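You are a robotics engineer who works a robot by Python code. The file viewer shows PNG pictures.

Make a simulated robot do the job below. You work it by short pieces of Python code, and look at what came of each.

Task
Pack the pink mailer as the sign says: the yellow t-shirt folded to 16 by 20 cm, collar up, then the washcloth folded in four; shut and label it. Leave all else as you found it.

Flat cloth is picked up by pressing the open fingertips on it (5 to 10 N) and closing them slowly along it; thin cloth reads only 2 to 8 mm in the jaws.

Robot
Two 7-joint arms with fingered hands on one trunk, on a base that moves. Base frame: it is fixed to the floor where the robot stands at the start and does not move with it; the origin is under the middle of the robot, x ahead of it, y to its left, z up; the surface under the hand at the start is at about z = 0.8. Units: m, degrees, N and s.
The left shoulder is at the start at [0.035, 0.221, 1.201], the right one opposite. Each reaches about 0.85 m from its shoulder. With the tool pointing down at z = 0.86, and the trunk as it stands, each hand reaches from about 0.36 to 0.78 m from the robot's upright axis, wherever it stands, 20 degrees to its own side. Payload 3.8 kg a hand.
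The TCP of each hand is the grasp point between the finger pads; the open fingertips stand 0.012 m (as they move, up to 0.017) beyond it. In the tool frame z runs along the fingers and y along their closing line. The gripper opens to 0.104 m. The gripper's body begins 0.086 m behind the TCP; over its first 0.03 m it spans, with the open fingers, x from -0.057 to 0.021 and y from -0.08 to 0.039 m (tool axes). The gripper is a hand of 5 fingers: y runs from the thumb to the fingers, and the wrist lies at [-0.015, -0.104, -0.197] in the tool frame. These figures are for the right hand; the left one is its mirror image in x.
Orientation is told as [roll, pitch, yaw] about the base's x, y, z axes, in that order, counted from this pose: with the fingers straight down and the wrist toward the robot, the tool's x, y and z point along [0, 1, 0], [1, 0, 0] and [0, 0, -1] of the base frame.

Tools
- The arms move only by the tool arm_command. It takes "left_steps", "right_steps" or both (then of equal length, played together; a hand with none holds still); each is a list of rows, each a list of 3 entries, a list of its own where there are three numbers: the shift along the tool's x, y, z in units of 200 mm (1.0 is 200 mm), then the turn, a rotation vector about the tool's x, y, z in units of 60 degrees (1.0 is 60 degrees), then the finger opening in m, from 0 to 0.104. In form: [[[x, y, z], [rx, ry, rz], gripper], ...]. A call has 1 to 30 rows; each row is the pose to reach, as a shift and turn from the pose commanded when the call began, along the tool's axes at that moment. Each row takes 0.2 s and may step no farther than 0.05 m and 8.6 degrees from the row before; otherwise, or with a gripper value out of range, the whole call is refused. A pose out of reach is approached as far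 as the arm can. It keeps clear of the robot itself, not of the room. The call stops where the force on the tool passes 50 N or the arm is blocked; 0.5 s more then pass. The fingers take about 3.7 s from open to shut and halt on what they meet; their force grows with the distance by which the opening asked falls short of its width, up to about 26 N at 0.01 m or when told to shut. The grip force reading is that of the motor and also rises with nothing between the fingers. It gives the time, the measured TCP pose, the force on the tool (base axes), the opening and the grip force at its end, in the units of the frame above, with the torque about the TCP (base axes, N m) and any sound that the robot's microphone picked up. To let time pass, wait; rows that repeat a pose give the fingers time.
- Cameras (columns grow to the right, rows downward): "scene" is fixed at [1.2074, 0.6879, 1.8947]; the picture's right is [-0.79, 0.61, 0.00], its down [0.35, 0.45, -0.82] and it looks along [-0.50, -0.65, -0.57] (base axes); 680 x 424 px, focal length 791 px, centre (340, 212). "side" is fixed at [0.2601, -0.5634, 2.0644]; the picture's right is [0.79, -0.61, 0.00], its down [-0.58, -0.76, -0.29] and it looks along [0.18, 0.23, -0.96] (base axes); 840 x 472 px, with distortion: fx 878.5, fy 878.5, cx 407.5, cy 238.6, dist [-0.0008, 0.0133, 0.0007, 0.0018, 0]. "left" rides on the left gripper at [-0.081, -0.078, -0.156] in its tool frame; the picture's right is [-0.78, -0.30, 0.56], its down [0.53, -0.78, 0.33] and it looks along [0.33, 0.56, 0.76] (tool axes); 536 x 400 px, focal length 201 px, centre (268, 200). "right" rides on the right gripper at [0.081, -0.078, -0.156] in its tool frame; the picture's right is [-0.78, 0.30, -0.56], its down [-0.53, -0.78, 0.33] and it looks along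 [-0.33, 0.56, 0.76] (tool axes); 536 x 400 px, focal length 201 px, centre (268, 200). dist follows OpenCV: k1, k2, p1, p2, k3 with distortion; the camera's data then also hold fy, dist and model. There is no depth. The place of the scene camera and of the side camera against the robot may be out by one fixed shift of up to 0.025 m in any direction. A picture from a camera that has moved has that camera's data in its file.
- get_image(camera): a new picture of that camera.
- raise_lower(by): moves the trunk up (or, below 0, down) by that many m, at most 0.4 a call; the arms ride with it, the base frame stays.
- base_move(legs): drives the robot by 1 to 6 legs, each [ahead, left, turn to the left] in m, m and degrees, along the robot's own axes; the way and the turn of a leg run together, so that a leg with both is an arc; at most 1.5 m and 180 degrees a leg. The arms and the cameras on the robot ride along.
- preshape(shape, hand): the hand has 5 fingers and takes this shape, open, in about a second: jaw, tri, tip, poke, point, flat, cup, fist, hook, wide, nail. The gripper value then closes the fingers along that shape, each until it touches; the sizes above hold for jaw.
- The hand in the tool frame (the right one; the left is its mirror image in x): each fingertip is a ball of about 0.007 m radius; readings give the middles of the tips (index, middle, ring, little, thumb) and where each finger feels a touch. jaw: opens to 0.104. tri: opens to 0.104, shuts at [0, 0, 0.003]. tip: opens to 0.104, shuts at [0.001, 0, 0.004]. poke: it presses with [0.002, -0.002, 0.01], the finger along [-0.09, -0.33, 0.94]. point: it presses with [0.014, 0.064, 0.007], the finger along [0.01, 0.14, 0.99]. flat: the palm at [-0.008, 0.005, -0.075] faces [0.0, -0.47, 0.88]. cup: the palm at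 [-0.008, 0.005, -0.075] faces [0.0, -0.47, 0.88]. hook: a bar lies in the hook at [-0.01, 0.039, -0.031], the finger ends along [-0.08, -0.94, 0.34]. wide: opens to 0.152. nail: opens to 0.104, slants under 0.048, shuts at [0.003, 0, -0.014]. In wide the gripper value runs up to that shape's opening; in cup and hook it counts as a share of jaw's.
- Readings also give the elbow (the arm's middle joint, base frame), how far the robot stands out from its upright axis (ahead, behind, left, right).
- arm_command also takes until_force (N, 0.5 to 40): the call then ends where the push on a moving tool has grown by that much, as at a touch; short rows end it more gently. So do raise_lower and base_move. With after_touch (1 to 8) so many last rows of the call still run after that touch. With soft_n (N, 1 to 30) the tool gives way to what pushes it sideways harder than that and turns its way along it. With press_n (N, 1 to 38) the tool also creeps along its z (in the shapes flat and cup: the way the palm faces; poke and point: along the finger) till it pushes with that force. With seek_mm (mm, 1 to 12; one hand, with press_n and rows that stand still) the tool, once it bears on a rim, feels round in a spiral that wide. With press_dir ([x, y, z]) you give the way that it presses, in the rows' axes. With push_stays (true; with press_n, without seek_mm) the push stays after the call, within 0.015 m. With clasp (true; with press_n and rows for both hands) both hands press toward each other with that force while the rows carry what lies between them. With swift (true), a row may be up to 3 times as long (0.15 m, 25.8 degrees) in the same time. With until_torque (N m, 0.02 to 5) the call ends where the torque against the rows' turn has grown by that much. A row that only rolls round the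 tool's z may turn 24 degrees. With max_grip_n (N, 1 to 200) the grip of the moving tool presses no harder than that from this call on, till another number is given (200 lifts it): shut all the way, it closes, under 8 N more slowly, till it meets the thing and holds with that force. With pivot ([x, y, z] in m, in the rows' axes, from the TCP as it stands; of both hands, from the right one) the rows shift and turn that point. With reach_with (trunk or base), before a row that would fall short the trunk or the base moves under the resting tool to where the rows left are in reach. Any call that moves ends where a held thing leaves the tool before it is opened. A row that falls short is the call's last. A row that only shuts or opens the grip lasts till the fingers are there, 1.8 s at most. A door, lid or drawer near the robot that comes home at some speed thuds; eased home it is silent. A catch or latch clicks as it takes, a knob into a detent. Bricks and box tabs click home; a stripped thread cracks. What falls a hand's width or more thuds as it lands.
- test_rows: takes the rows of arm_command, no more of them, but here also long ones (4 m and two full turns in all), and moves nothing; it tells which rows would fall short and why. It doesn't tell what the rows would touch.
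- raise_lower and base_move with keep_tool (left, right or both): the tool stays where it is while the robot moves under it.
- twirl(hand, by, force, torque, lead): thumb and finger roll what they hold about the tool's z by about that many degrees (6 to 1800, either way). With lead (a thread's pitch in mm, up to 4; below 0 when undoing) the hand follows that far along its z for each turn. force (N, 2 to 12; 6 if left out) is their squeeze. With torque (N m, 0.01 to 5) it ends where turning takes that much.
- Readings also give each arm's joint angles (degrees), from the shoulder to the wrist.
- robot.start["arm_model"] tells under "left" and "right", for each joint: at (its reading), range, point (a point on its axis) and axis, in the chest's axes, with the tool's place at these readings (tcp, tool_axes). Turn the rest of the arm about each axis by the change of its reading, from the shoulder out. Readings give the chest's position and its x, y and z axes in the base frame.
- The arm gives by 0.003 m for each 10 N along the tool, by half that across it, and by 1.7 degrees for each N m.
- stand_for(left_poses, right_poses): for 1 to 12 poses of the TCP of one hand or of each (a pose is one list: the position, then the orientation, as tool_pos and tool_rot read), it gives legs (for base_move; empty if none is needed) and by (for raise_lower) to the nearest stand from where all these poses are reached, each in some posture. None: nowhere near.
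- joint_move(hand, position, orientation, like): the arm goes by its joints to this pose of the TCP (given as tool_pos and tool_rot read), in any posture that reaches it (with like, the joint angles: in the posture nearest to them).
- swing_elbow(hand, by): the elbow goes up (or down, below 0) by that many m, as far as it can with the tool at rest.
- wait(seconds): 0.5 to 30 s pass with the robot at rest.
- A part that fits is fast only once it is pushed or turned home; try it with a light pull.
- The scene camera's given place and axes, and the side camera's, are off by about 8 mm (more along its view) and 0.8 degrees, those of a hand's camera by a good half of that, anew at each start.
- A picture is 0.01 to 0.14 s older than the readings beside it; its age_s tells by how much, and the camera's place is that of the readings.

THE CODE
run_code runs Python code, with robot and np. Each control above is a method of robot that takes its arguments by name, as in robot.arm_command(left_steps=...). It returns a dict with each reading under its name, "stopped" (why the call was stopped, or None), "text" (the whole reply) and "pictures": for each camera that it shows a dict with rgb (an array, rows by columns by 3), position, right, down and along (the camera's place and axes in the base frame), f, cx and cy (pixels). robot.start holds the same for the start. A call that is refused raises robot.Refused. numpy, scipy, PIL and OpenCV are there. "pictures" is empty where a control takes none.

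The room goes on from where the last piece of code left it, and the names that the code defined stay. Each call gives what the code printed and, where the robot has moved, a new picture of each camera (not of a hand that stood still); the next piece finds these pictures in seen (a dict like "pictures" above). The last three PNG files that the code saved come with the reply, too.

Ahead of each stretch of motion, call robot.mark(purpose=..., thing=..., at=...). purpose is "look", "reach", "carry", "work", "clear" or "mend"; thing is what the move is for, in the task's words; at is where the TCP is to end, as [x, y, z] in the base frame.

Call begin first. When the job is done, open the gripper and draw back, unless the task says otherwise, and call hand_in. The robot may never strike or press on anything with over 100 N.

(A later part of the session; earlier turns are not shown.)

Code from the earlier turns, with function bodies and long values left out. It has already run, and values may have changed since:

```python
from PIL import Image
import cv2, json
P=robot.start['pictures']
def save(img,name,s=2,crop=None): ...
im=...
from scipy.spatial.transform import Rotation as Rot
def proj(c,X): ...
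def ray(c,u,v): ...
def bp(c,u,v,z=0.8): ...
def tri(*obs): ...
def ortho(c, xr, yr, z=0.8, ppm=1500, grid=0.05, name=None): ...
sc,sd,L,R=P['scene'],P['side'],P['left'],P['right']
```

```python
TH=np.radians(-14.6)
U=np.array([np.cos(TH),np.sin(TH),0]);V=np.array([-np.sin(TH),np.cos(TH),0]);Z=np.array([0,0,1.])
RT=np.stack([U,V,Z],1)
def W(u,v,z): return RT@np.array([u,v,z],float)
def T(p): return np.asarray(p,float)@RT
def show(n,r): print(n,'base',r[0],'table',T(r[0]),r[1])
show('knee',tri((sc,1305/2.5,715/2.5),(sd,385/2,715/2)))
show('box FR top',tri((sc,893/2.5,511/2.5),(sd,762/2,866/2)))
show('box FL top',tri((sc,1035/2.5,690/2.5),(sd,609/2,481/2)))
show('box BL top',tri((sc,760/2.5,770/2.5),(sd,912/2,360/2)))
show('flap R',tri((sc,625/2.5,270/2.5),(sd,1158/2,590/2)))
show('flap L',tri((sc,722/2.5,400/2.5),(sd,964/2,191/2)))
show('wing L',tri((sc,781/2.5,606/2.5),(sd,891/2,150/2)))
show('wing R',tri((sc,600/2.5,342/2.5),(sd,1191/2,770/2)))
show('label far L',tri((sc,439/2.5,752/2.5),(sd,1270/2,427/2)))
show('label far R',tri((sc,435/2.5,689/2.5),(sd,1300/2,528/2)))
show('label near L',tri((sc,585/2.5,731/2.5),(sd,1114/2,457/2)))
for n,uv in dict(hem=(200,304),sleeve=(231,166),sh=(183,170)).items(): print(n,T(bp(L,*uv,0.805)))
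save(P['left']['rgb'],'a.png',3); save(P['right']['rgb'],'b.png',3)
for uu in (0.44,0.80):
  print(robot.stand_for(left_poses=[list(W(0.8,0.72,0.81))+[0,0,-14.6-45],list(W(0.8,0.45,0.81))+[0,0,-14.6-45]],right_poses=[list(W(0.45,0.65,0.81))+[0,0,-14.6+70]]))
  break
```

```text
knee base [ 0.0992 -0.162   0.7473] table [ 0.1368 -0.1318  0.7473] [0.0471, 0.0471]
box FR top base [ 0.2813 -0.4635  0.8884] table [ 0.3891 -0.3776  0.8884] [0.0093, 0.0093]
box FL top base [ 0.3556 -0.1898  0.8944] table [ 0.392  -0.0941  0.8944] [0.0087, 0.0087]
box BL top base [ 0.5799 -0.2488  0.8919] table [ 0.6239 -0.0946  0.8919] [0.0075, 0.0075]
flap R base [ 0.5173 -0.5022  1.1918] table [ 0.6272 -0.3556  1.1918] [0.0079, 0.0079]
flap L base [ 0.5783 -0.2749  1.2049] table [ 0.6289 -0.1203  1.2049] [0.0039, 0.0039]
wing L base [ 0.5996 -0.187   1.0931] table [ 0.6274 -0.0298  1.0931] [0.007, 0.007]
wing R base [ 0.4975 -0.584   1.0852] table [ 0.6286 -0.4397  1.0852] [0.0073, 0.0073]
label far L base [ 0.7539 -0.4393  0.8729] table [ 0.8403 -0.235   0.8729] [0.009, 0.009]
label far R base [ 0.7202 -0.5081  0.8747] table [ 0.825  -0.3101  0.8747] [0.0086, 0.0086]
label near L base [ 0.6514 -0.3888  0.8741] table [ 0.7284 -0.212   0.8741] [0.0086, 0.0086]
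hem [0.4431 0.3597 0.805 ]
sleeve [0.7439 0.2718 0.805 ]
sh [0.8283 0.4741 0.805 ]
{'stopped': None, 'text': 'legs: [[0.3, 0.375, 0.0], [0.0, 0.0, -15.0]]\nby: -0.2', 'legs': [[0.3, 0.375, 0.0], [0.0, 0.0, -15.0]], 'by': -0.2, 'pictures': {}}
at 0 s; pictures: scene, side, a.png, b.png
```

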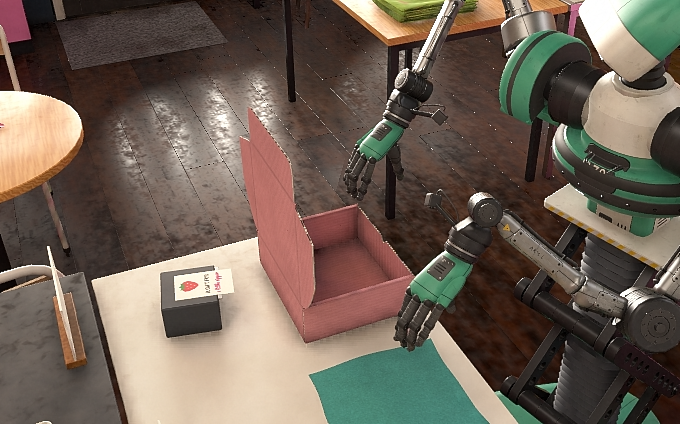

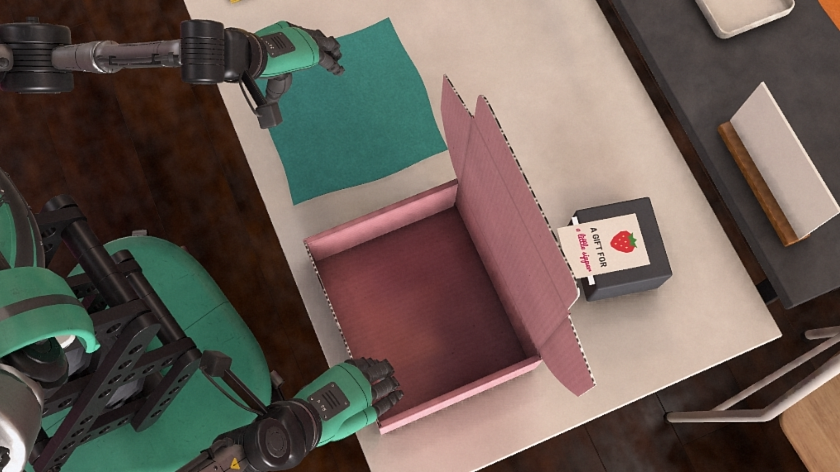

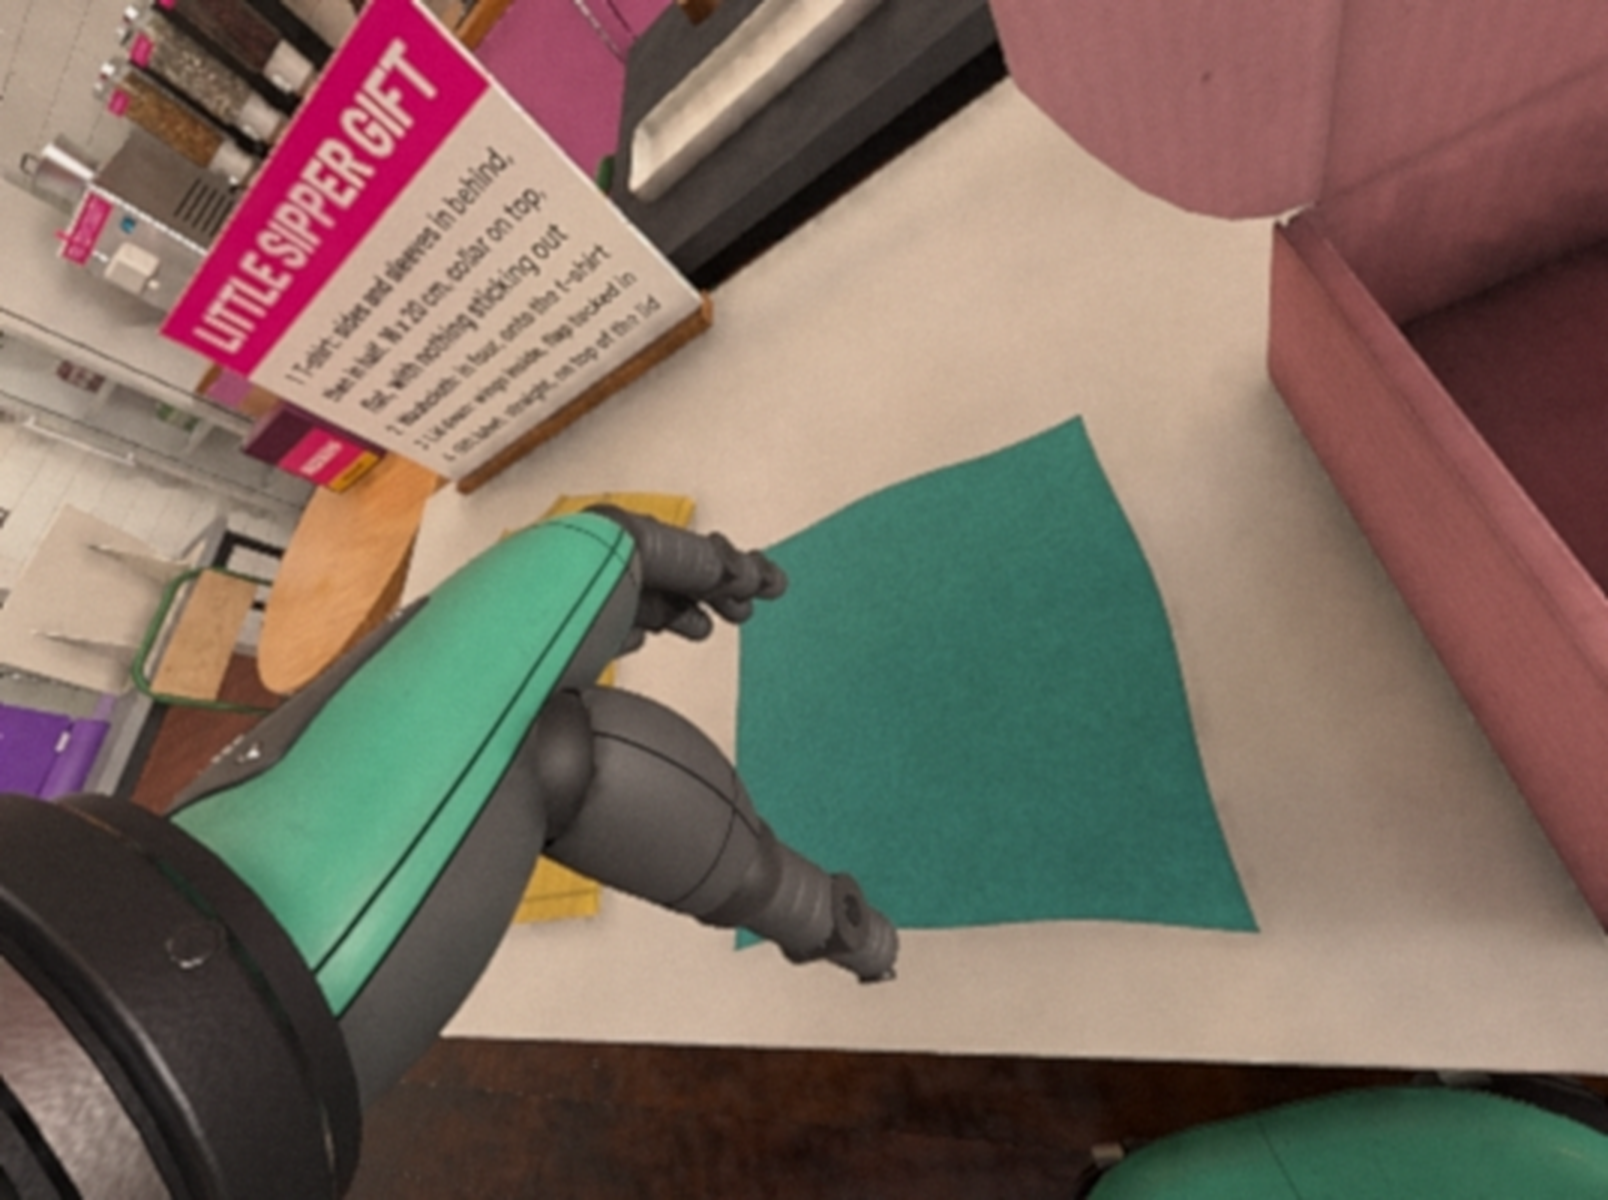

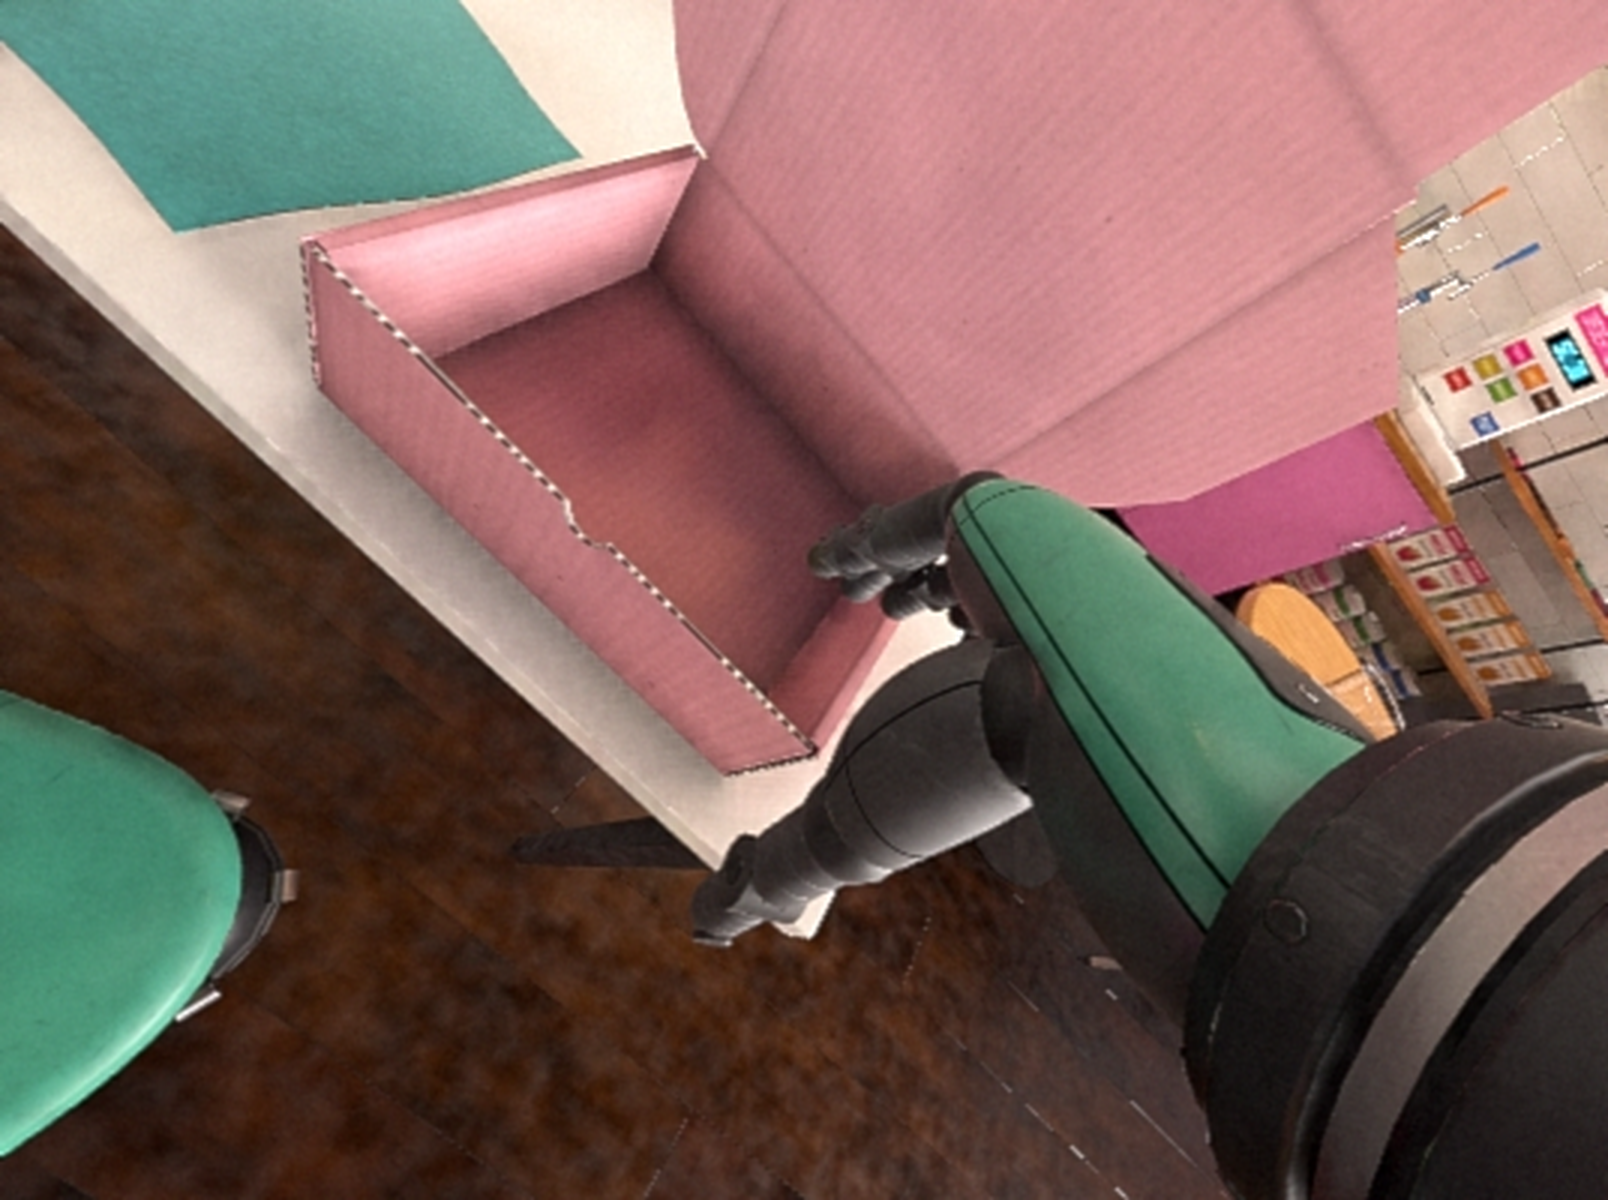

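```python
show('knee',tri((sc,1275/2.5,965/2.5),(sd,385/2,715/2)))
show('knee2',tri((sc,1305/2.5,715/2.5),(sd,315/2,660/2)))
from scipy.optimize import least_squares
AM=robot.start['arm_model']
R0=np.array([[0,1,0],[1,0,0],[0,0,-1.]])
def rpy2R(r): return Rot.from_euler('xyz',r,degrees=True).as_matrix()@R0
def R2rpy(R): return Rot.from_matrix(R@R0.T).as_euler('xyz',degrees=True)
def rodr(a,t):
    K=np.array([[0,-a[2],a[1]],[a[2],0,-a[0]],[-a[1],a[0],0]]);return np.eye(3)+np.sin(t)*K+(1-np.cos(t))*K@K
for h in AM:
    AM[h]['_ax']=np.array(AM[h]['axis']);AM[h]['_ax']/=np.linalg.norm(AM[h]['_ax'],axis=1)[:,None];AM[h]['_pt']=np.array(AM[h]['point'])
    AM[h]['_R']=Rot.from_matrix(np.array(AM[h]['tool_axes']).T).as_matrix()
def fk(h,q):
    m=AM[h];Rr=np.eye(3);t=np.zeros(3);pts=[]
    for i in range(7):
        pts.append(Rr@m['_pt'][i]+t)
        Ri=rodr(m['_ax'][i],np.radians(q[i]-m['at'][i]));ti=m['_pt'][i]-Ri@m['_pt'][i]
        t=Rr@ti+t;Rr=Rr@Ri
    return Rr@np.array(m['tcp'])+t,Rr@m['_R'],np.array(pts)
def ik(h,p,Rm,q0,chest):
    cp,cR=chest; pl=cR.T@(np.asarray(p)-cp);Rl=cR.T@Rm
    rg=np.array(AM[h]['range']);lo=rg[:,0]+3;hi=rg[:,1]-3
    q0=np.clip(q0,lo+.1,hi-.1)
    def f(q):
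        a,b,_=fk(h,q)
        return np.r_[(a-pl)*100,Rot.from_matrix(b@Rl.T).as_rotvec()*20,(q-q0)*0.0005]
    s=least_squares(f,q0,bounds=(lo,hi),max_nfev=60)
    r=f(s.x);return s.x,np.linalg.norm(r[:3])/100,np.degrees(np.linalg.norm(r[3:6])/20),fk(h,s.x)[2]@cR.T+cp
st=robot.start
print(st['chest axes'])
cR0=np.array(st['chest axes']).T
for h in('left','right'):
    a,b,pts=fk(h,st[h+'_joint angles']);print(cR0@a+st['chest position'],R2rpy(cR0@b),pts@cR0.T+st['chest position'])
qn={'left':np.array([20,40,-40,80,0,-40,20.]),'right':np.array([20,40,-40,80,0,-40,20.])}
for dz in(0,-0.08,-0.16):
  ch=(np.array([-0.005,0,1.204+dz]),cR0)
  print('dz',dz)
  for yaw in(0,-45,-90):
    out=[]
    for x,y in[(0.35,0.15),(0.35,-0.15),(0.65,0.23),(0.65,-0.1),(0.72,0.1),(0.72,-0.05)]:
        best=min((ik('left',[x,y,0.81],rpy2R([0,0,yaw]),q,ch) for q in(qn['left'],np.array(st['left_joint angles']),np.array([20,100,-60,120,40,-5,70.]))),key=lambda r:r[1]+r[2]/300)
        out.append('%.3f/%.0f'%(best[1],best[2]))
    print(yaw,out)
```

```text
knee base [ 0.0972 -0.1106  0.4761] table [ 0.1219 -0.0826  0.4761] [0.0141, 0.0141]
knee2 base [ 0.1041 -0.1252  0.7784] table [ 0.1323 -0.0949  0.7784] [0.0188, 0.0188]
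[[0.9962, 0.0, -0.087], [0.0, 1.0, 0.0001], [0.087, -0.0001, 0.9962]]
[ 0.4929 -0.0354  0.954 ] [-0.1603 -0.0321 -0.0163] [[ 0.0349  0.1524  1.2011]
 [ 0.0349  0.2214  1.2011]
 [ 0.0879  0.225   1.1313]
 [ 0.2285  0.2122  0.9807]
 [ 0.2942  0.1355  1.0216]
 [ 0.3883 -0.0198  1.1512]
 [ 0.4215 -0.02    1.1073]]
[ 0.2831 -0.4039  0.9571] [0.0685 0.298  0.2027] [[ 0.0349 -0.1517  1.2011]
 [ 0.0349 -0.2208  1.2011]
 [ 0.0087 -0.2742  1.2654]
 [-0.0333 -0.4195  1.4059]
 [ 0.0418 -0.4381  1.3291]
 [ 0.1798 -0.4195  1.1548]
 [ 0.2126 -0.4194  1.1107]]
dz 0
0 ['0.000/0', '0.000/0', '0.000/0', '0.003/1', '0.000/0', '0.027/5']
-45 ['0.000/0', '0.000/0', '0.000/0', '0.005/1', '0.017/4', '0.034/7']
-90 ['0.000/0', '0.000/0', '0.021/7', '0.036/10', '0.050/14', '0.064/17']
dz -0.08
0 ['0.013/3', '0.000/0', '0.000/0', '0.000/0', '0.000/0', '0.013/3']
-45 ['0.000/0', '0.000/0', '0.000/0', '0.000/0', '0.005/2', '0.020/5']
-90 ['0.000/0', '0.000/0', '0.012/4', '0.025/8', '0.040/12', '0.051/15']
dz -0.16
0 ['0.023/6', '0.000/0', '0.000/0', '0.000/0', '0.000/0', '0.007/2']
-45 ['0.005/1', '0.000/0', '0.000/0', '0.000/0', '0.001/0', '0.014/4']
-90 ['0.000/0', '0.000/0', '0.008/3', '0.020/6', '0.035/11', '0.046/14']
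at 0 s; pictures: none, as the robot has not moved
```

```python
S=dict(robot.start)
def upd(r):
    global S
    for k,v in r.items():
        if k not in('pictures',): S[k]=v
    return r
def brief(r,hands=('left','right')):
    print('t',r.get('time'),'stopped:',r.get('stopped'))
    for h in hands:
        if h+'_tool_pos' in r:
            rp=R2rpy(RT.T@rpy2R(r[h+'_tool_rot']))
            print(' ',h,'uvz',T(r[h+'_tool_pos']),'rpyT',rp.round(1),'F',T(r[h+'_ft_force']).round(1),'w',r[h+'_gripper_width'],'gf',r[h+'_finger_force'],'q',r.get(h+'_joint angles'))
    known=('time','left_','right_','trunk','robot x','stands out','chest','at ')
    for ln in r['text'].split('\n'):
        if not ln.startswith(known) or 'touch' in ln or 'feel' in ln: print('  |',ln)
def leg_to(u,v,hd=-14.6):
    x,y,h=S['robot x, y, heading'];D=W(u,v,0)[:2]-[x,y];a=np.radians(h)
    D=np.array([[np.cos(a),np.sin(a)],[-np.sin(a),np.cos(a)]])@D
    th=np.radians(hd-h)
    if abs(th)>1e-3:
        M=np.array([[np.sin(th),-(1-np.cos(th))],[1-np.cos(th),np.sin(th)]])/th;D=np.linalg.solve(M,D)
    return [float(D[0]),float(D[1]),float(hd-h)]
lg=leg_to(0.14,0.51);print(lg,W(0.14,0.51,0))
robot.mark(purpose='reach',thing='yellow t-shirt',at=[float(a) for a in W(0.63,0.475,0.953)])
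r=upd(robot.base_move(legs=[lg]));print(r['text'])
```

```text
[0.19798030864347835, 0.494481927034737, -14.4] [0.264  0.4582 0.    ]
time: 3.5
left_tool_pos: [0.7247, 0.3037, 0.953]
left_tool_rot: [-0.3, 0.1, -13.9]
left_ft_force: [0.0, 0.0, 0.1]
left_moment: [0.0, 0.0, 0.01]
left_gripper_width: 0.1037
left_finger_force: 0.1
left_shape: jaw
left_fingertips: [[-0.0063, 0.0579, 0.0033], [0.0113, 0.0597, 0.004], [0.0279, 0.061, 0.0003], [0.0433, 0.0566, -0.0191], [-0.0001, -0.0588, 0.0024]]
left_joint angles: [42.1, 2.2, -45.0, 103.5, 1.9, -101.9, 45.5]
left_elbow: [0.5269, 0.6072, 0.9809]
right_tool_pos: [0.4328, -0.0037, 0.9574]
right_tool_rot: [0.0, 0.3, -13.7]
right_ft_force: [0.2, 0.2, -0.2]
right_moment: [-0.02, 0.01, 0.01]
right_gripper_width: 0.1037
right_finger_force: 0.2
right_shape: jaw
right_fingertips: [[0.0061, 0.0589, 0.003], [-0.0115, 0.0594, 0.0047], [-0.0274, 0.059, -0.0006], [-0.0432, 0.0569, -0.0192], [0.0002, -0.0591, 0.0016]]
right_joint angles: [27.1, 142.4, -61.7, 144.0, 41.9, -4.9, 70.2]
right_elbow: [0.1209, 0.0569, 1.406]
trunk travel left (down, up): [-0.276, 0.18]
robot x, y, heading: [0.255, 0.458, -13.7]
stands out: [0.57, 0.35, 0.35, 0.48]
chest position: [0.2503, 0.4586, 1.2045]
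chest axes: [[0.967, -0.2395, -0.0872], [0.2404, 0.9707, -0.0008], [0.0849, -0.0202, 0.9962]]
at 3 s; pictures: scene, right, left, side
```

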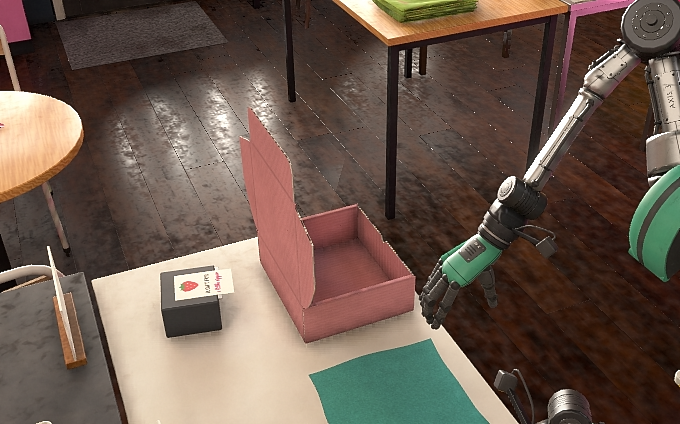

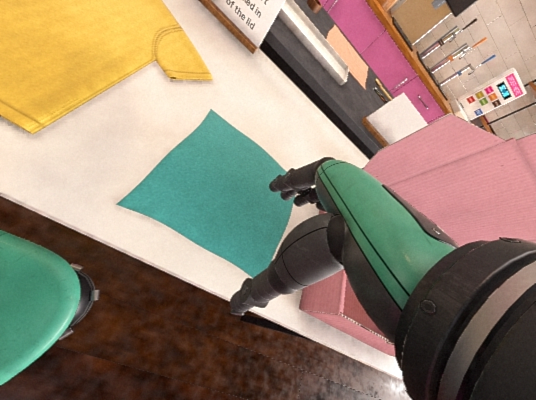

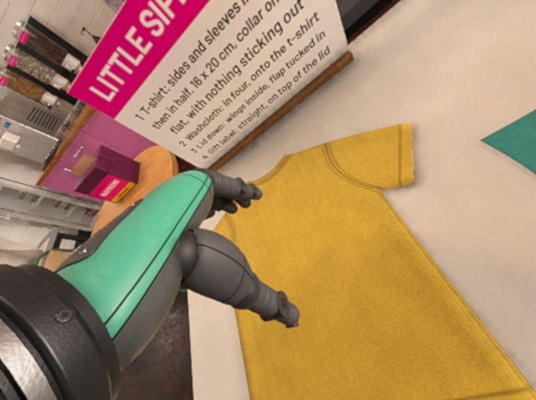

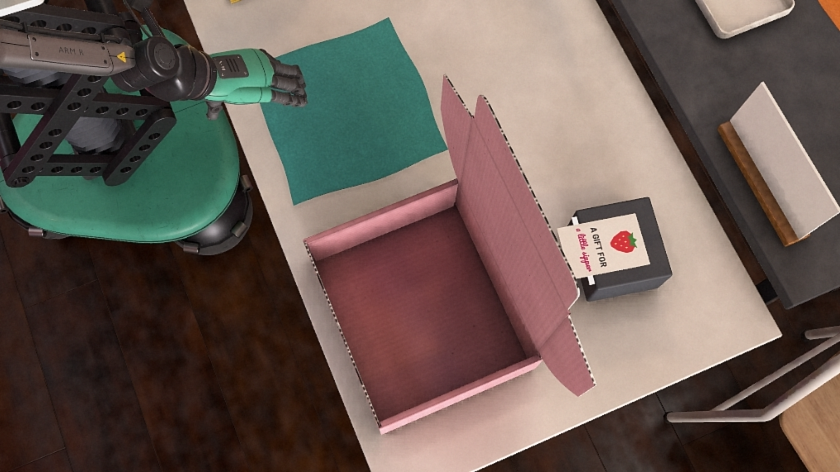

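```python
def camT(c):
    d=dict(c)
    for k in('position','right','down','along'): d[k]=T(c[k])
    return d
def orthoT(c,*a,**k): return ortho(camT(c),*a,**k)
def bpT(c,u,v,z=0.8): return T(bp(c,u,v,z))
P1=dict(seen)
orthoT(P1['left'],(0.33,1.0),(0.0,0.95),z=0.805,ppm=1700,name='a.png')
orthoT(P1['right'],(0.33,1.0),(0.0,0.95),z=0.805,ppm=1700,name='b.png')
save(P1['left']['rgb'],'c.png',3)
```

```text
at 3 s; pictures: a.png, b.png, c.png
```

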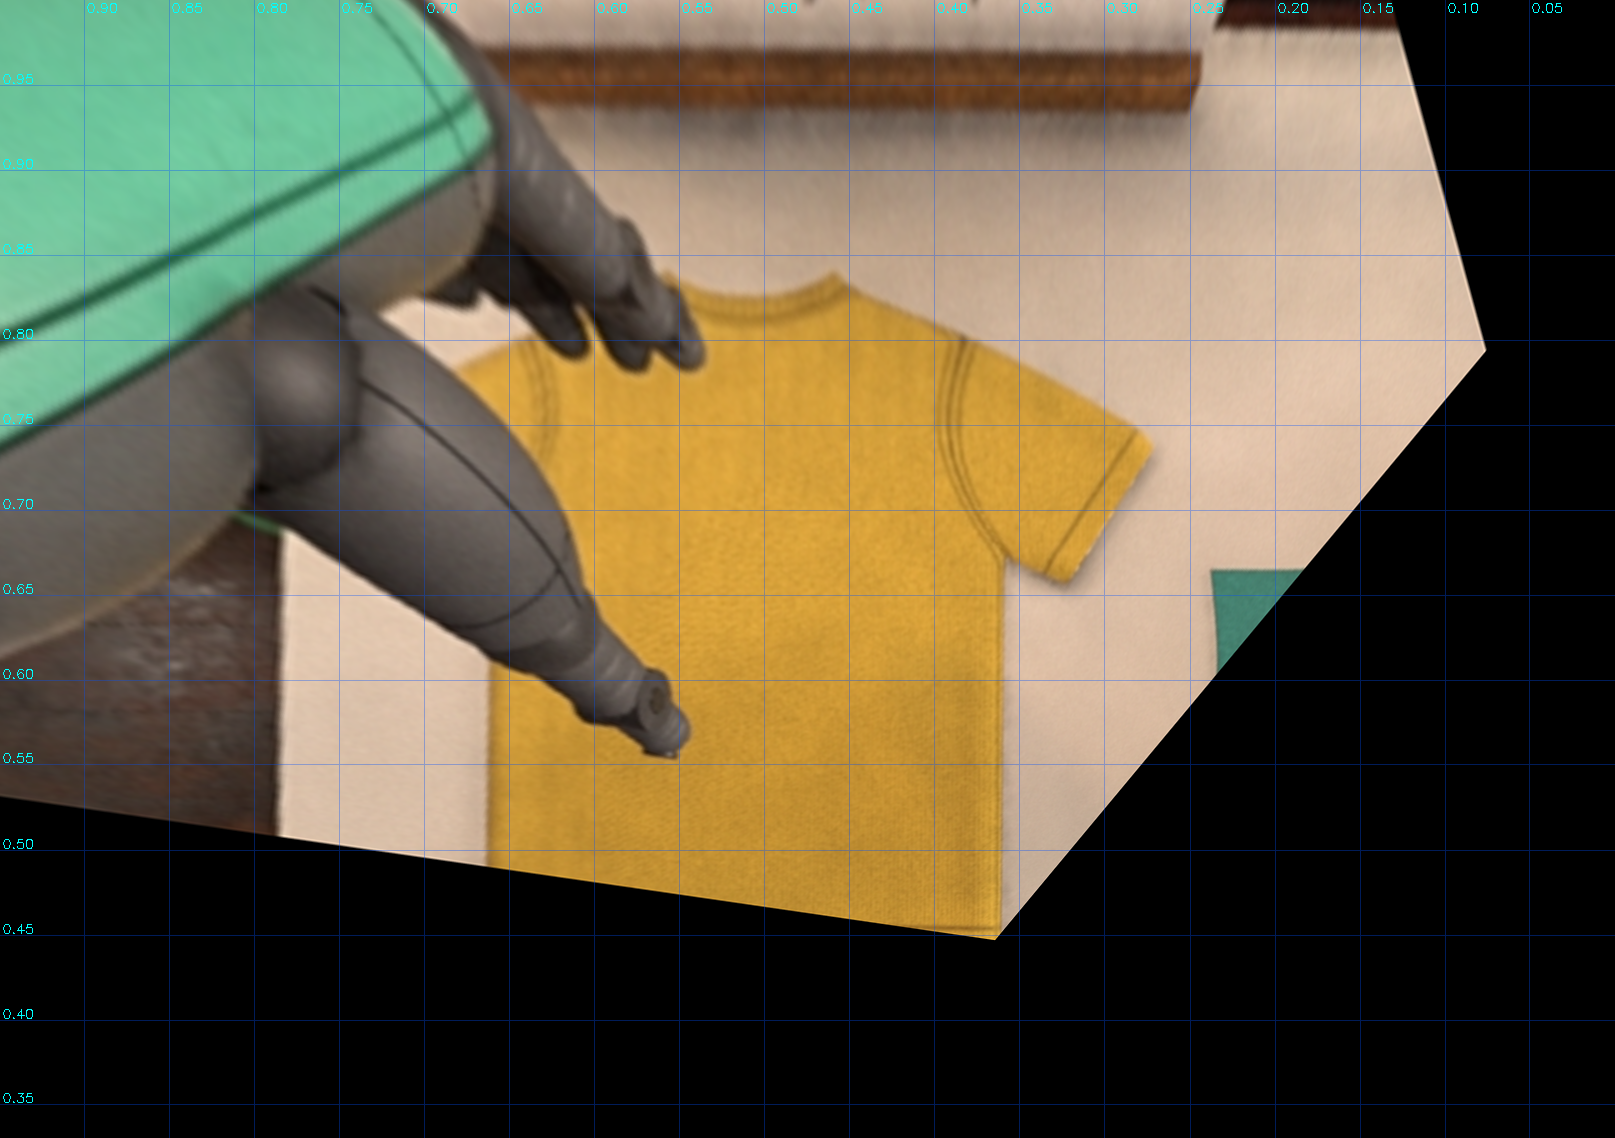

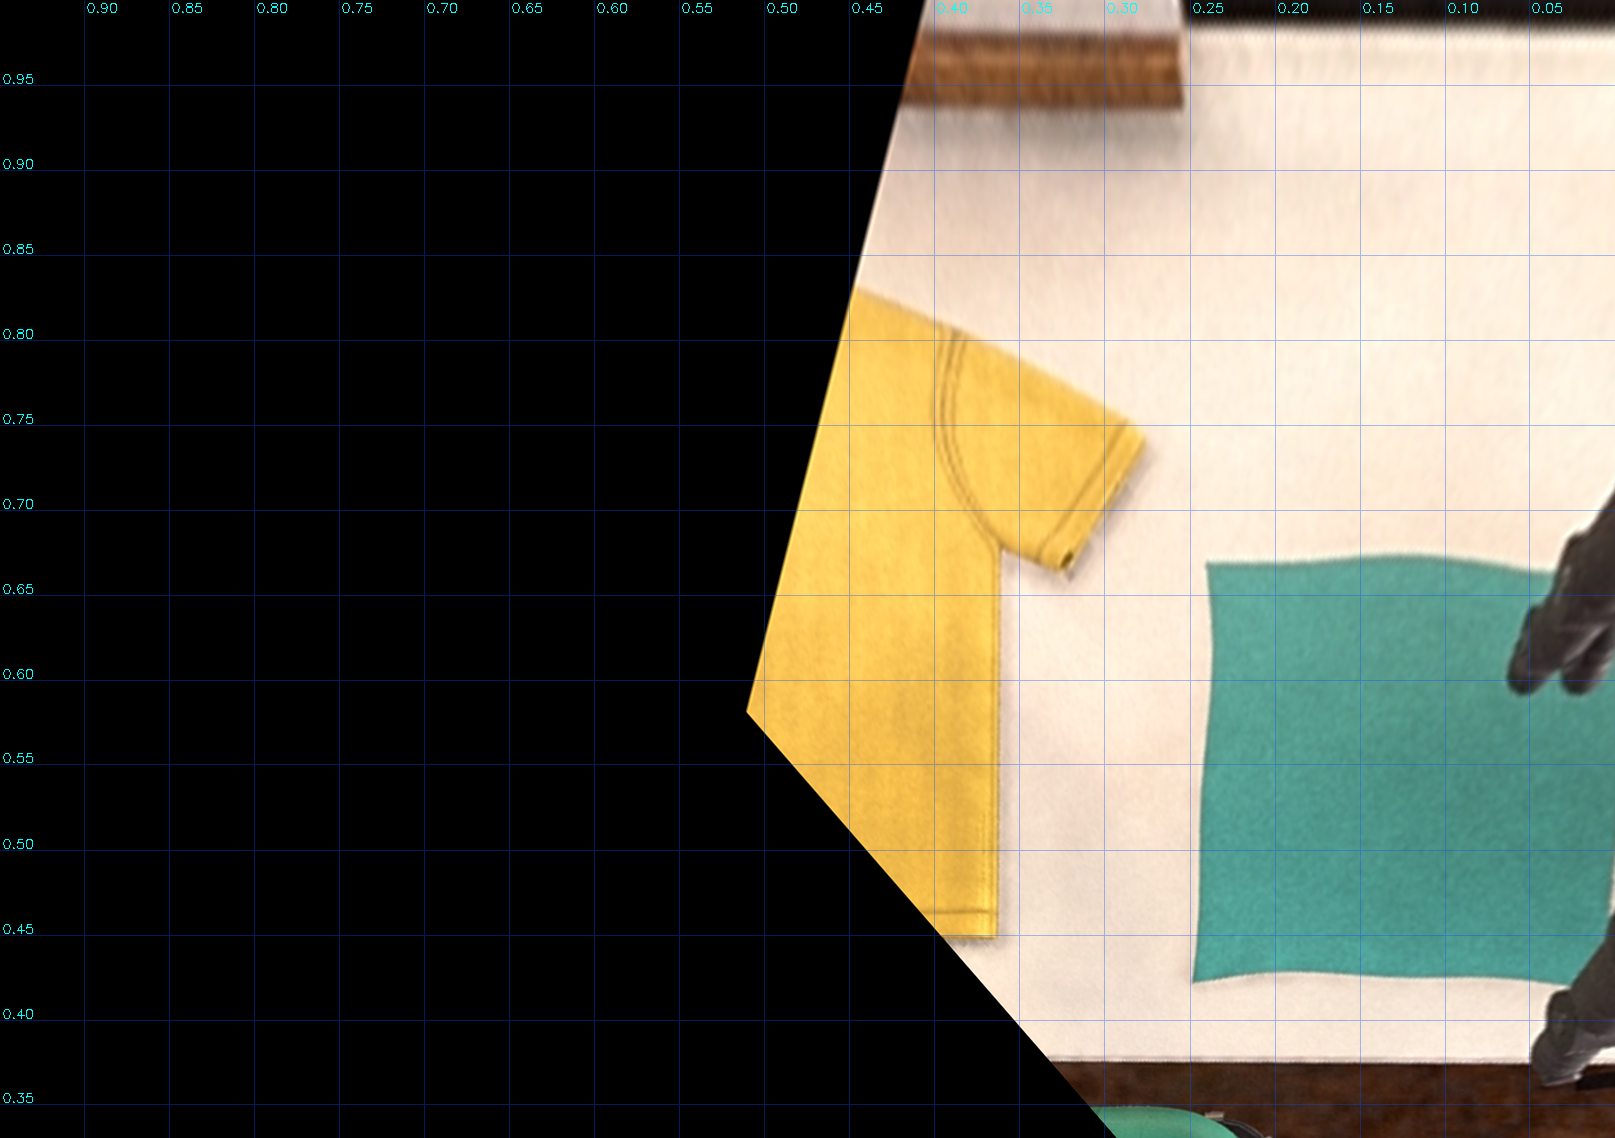

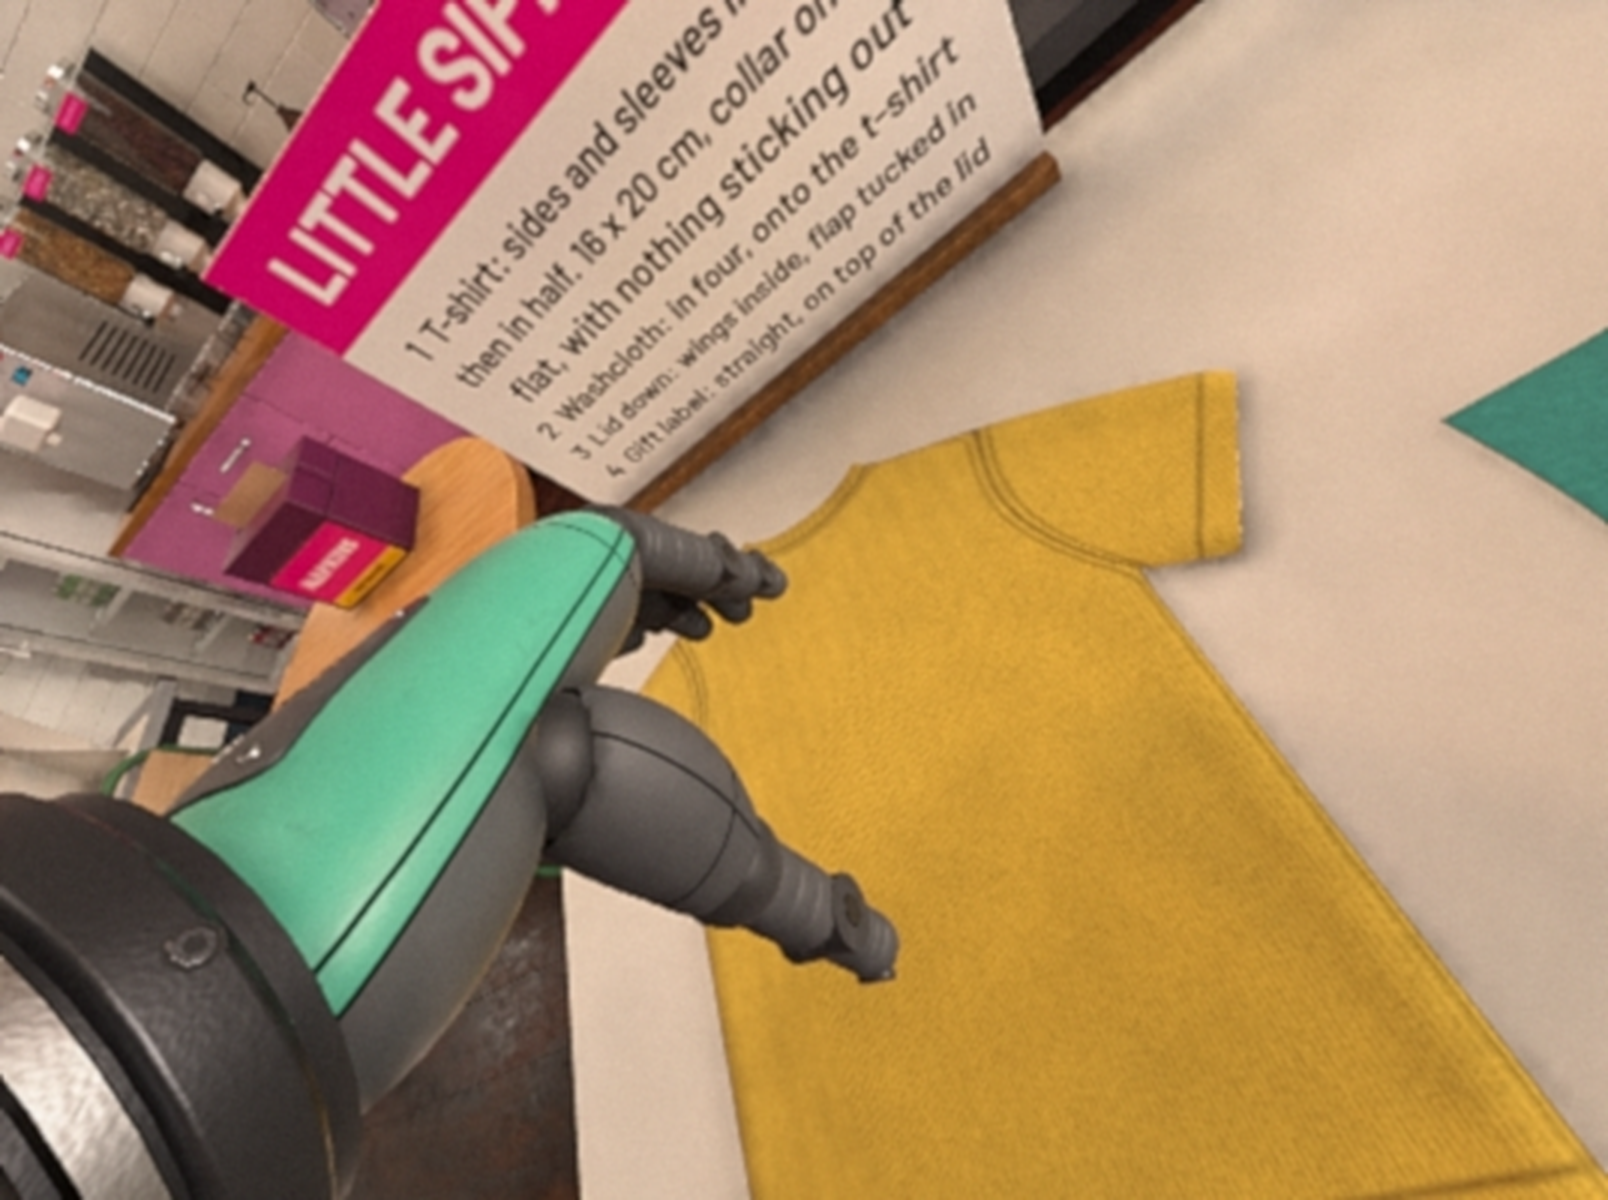

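```python
def Rx(a): return Rot.from_euler('x',a,degrees=True).as_matrix()
def Ry(a): return Rot.from_euler('y',a,degrees=True).as_matrix()
def Rz(a): return Rot.from_euler('z',a,degrees=True).as_matrix()
def ori(yaw,lean_v=0,lean_u=0):
    # table frame. lean_v>0: wrist leans to +v ; lean_u>0: wrist leans to +u
    return Rx(-lean_v)@Ry(lean_u)@Rz(yaw)@R0
def cur(h):
    return T(S[h+'_tool_pos']),RT.T@rpy2R(S[h+'_tool_rot'])
GR={'left':0.104,'right':0.104}
def slerp(Ra,Rb,t): return Ra@Rot.from_rotvec(Rot.from_matrix(Ra.T@Rb).as_rotvec()*t).as_matrix()
def ang(Ra,Rb): return np.degrees(Rot.from_matrix(Ra.T@Rb).magnitude())
def rows_from(h,path,base=None):
    p0,Rc=base if base is not None else cur(h)
    return [[[float(a) for a in Rc.T@(np.asarray(p)-p0)/0.2],[float(a) for a in np.degrees(Rot.from_matrix(Rc.T@Rm).as_rotvec())/60],float(g)] for p,Rm,g in path]
def ease(t,k=0.6): return (1-k)*t+k*(0.5-0.5*np.cos(np.pi*t))
def bez(pts,t):
    pts=[np.asarray(p,float) for p in pts]
    while len(pts)>1: pts=[(1-t)*a+t*b for a,b in zip(pts[:-1],pts[1:])]
    return pts[0]
def curve(h,ctrl,Rend,g,n,start=None,rot_span=(0,1),g_span=(0,0.01),k=0.6,g0=None):
    p0,Ra=start if start is not None else cur(h)
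    g0=GR[h] if g0 is None else g0
    out=[]
    for i in range(1,n+1):
        t=ease(i/n,k)
        tr=np.clip((t-rot_span[0])/(rot_span[1]-rot_span[0]),0,1)
        tg=np.clip((i/n-g_span[0])/(g_span[1]-g_span[0]),0,1)
        out.append((bez([p0]+list(ctrl),t),slerp(Ra,Rend,tr),g0+(g-g0)*tg))
    return out
def steps(h,path,start=None):
    p,Rm=start if start is not None else cur(h);a=b=0
    for q,Rq,g in path:
        a=max(a,np.linalg.norm(q-p));b=max(b,ang(Rm,Rq));p,Rm=q,Rq
    return round(a,4),round(b,1)
def go(left=None,right=None,quiet=False,bases={},**kw):
    a={}
    if left is not None: a['left_steps']=rows_from('left',left,bases.get('left'))
    if right is not None: a['right_steps']=rows_from('right',right,bases.get('right'))
    r=upd(robot.arm_command(**a,**kw))
    if left is not None: GR['left']=left[-1][2]
    if right is not None: GR['right']=right[-1][2]
    if not quiet: brief(r)
    return r
def test(left=None,right=None):
    a={}
    if left is not None: a['left_steps']=rows_from('left',left)
    if right is not None: a['right_steps']=rows_from('right',right)
    print(robot.test_rows(**a)['text'])
def mark(purpose,thing,p): robot.mark(purpose=purpose,thing=thing,at=[float(a) for a in W(*p)])
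def chestT(): return T(S['chest position']),RT.T@np.array(S['chest axes']).T
def tipsT(h):
    p,Rm=cur(h);return np.array(S[h+'_fingertips'])@Rm.T+p
def ikpath(h,poses,q=None,ch=None):
    q=np.array(S[h+'_joint angles']) if q is None else q
    for p,Rm,*_ in poses:
        q,e,a,pts=ik(h,p,Rm,q,ch or chestT())
        print(h,np.round(p,3),'err %.3f %.1f'%(e,a),'q',q.round(0),'elbow',pts[3].round(2),'wrist',pts[6].round(2))
    return q
print(cur('left')[0],cur('right')[0],chestT()[0])
rp=[([0.725,0.29,0.86],ori(90,0,-15),0.03),([0.725,0.29,0.81],ori(90,0,-15),0.03),([0.725,0.43,0.91],ori(90,20,-15),0.03),([0.725,0.56,0.82],ori(90,35,-15),0.03)]
lp=[([0.46,0.375,0.86],ori(-90),0.03),([0.46,0.375,0.81],ori(-90),0.03),([0.46,0.43,0.85],ori(-90,20),0.03),([0.46,0.48,0.82],ori(-90,35),0.03)]
ikpath('right',rp,qn['right']);ikpath('left',lp)
test(left=lp,right=rp)
```

```text
[0.6247 0.4766 0.953 ] [0.4198 0.1055 0.9574] [0.1266 0.5069 1.2045]
right [0.725 0.29  0.86 ] err 0.000 0.0 q [ 53.  39. -43.  67.  88. -71. -85.] elbow [0.37 0.12 1.06] wrist [0.7  0.22 1.01]
right [0.725 0.29  0.81 ] err 0.000 0.0 q [ 51.  36. -44.  61.  88. -67. -91.] elbow [0.37 0.14 1.04] wrist [0.7  0.22 0.96]
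right [0.725 0.43  0.91 ] err 0.000 0.0 q [ 67.  22. -57.  72.  64. -80. -57.] elbow [0.43 0.21 1.08] wrist [0.7  0.41 1.08]
right [0.725 0.56  0.82 ] err 0.000 0.0 q [ 74. -19. -69.  19.  52. -68. -60.] elbow [0.42 0.41 1.11] wrist [0.7  0.59 0.99]
left [0.46  0.375 0.86 ] err 0.000 0.0 q [ 32.   8. -54. 105.  46. -81. -26.] elbow [0.31 0.75 0.95] wrist [0.47 0.45 1.01]
left [0.46  0.375 0.81 ] err 0.000 0.0 q [ 29.   9. -56. 100.  44. -74. -31.] elbow [0.3  0.75 0.94] wrist [0.47 0.45 0.96]
left [0.46 0.43 0.85] err 0.000 0.0 q [ 17.  22. -41. 113.  65. -64. -47.] elbow [0.24 0.82 0.93] wrist [0.47 0.55 0.97]
left [0.46 0.48 0.82] err 0.000 0.0 q [  4.  23. -27. 106.  88. -63. -76.] elbow [0.18 0.83 0.93] wrist [0.47 0.63 0.9 ]
every row is in reach
left fingertips at the last pose, as now bent (base frame): [[0.548, 0.302, 0.851], [0.564, 0.296, 0.851], [0.58, 0.293, 0.855], [0.598, 0.303, 0.868], [0.578, 0.394, 0.785]]
right fingertips at the last pose, as now bent (base frame): [[0.849, 0.403, 0.784], [0.866, 0.402, 0.786], [0.882, 0.403, 0.793], [0.894, 0.411, 0.812], [0.831, 0.311, 0.853]]
at 3 s; pictures: scene, side
```

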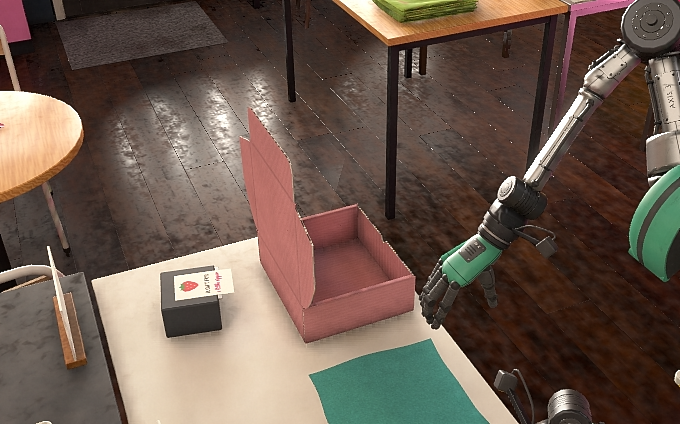

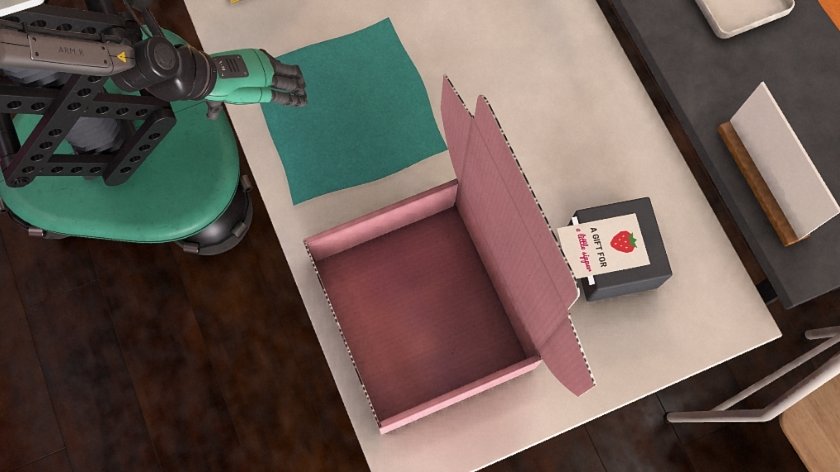

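```python
pr=curve('right',[[0.6,0.2,0.97],[0.72,0.29,0.93],[0.724,0.292,0.85]],ori(90,0,-8),0.032,16,k=0.4)
pl=curve('left',[[0.53,0.44,0.95],[0.463,0.375,0.92],[0.463,0.373,0.85]],ori(-90),0.032,16,k=0.4)
print(steps('right',pr),steps('left',pl))
mark('reach','yellow t-shirt',[0.724,0.292,0.85])
r=go(pl,pr)
for h in('left','right'): print(S[h+'_fingertips'],tipsT(h),T(S[h+'_elbow']))
```

```text
(np.float64(0.035), np.float64(6.8)) (np.float64(0.0192), np.float64(6.9))
t 7.9 stopped: None
  left uvz [0.4633 0.3725 0.8501] rpyT [ -0.1   0.2 -90.1] F [ 0.1 -0.1  0.4] w 0.0319 gf 0.3 q [45.0, 14.5, -66.7, 103.7, 55.1, -69.6, -18.9]
  right uvz [0.724  0.291  0.8499] rpyT [-7.9 -0.4 90. ] F [-0.2  0.3 -0.3] w 0.0331 gf 0.2 q [56.5, 32.9, -41.7, 57.3, 86.7, -78.1, -85.3]
  | left joints allow a turn about the tool's z of: [130.0, -110.0]
  | right joints allow a turn about the tool's z of: [230.0, -30.0]
[[-0.0057, 0.0228, 0.0042], [0.0107, 0.0238, 0.0044], [0.027, 0.0229, 0.0002], [0.0436, 0.0263, -0.0119], [0.0004, -0.0237, 0.003]] [[0.4575 0.3497 0.8458]
 [0.4739 0.3487 0.8456]
 [0.4902 0.3496 0.8498]
 [0.5068 0.3461 0.8618]
 [0.4637 0.3962 0.8472]] [0.3579 0.7764 0.9871]
[[0.0056, 0.0228, 0.0043], [-0.0111, 0.0227, 0.0036], [-0.0272, 0.0234, 0.0001], [-0.0433, 0.025, -0.0118], [0.0, -0.0239, 0.0037]] [[0.7191 0.3138 0.845 ]
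 [0.7355 0.3137 0.848 ]
 [0.751  0.3144 0.8537]
 [0.7653 0.3159 0.8677]
 [0.7245 0.2671 0.8461]] [0.3845 0.1455 1.059 ]
at 8 s; pictures: scene, right, left, side
```

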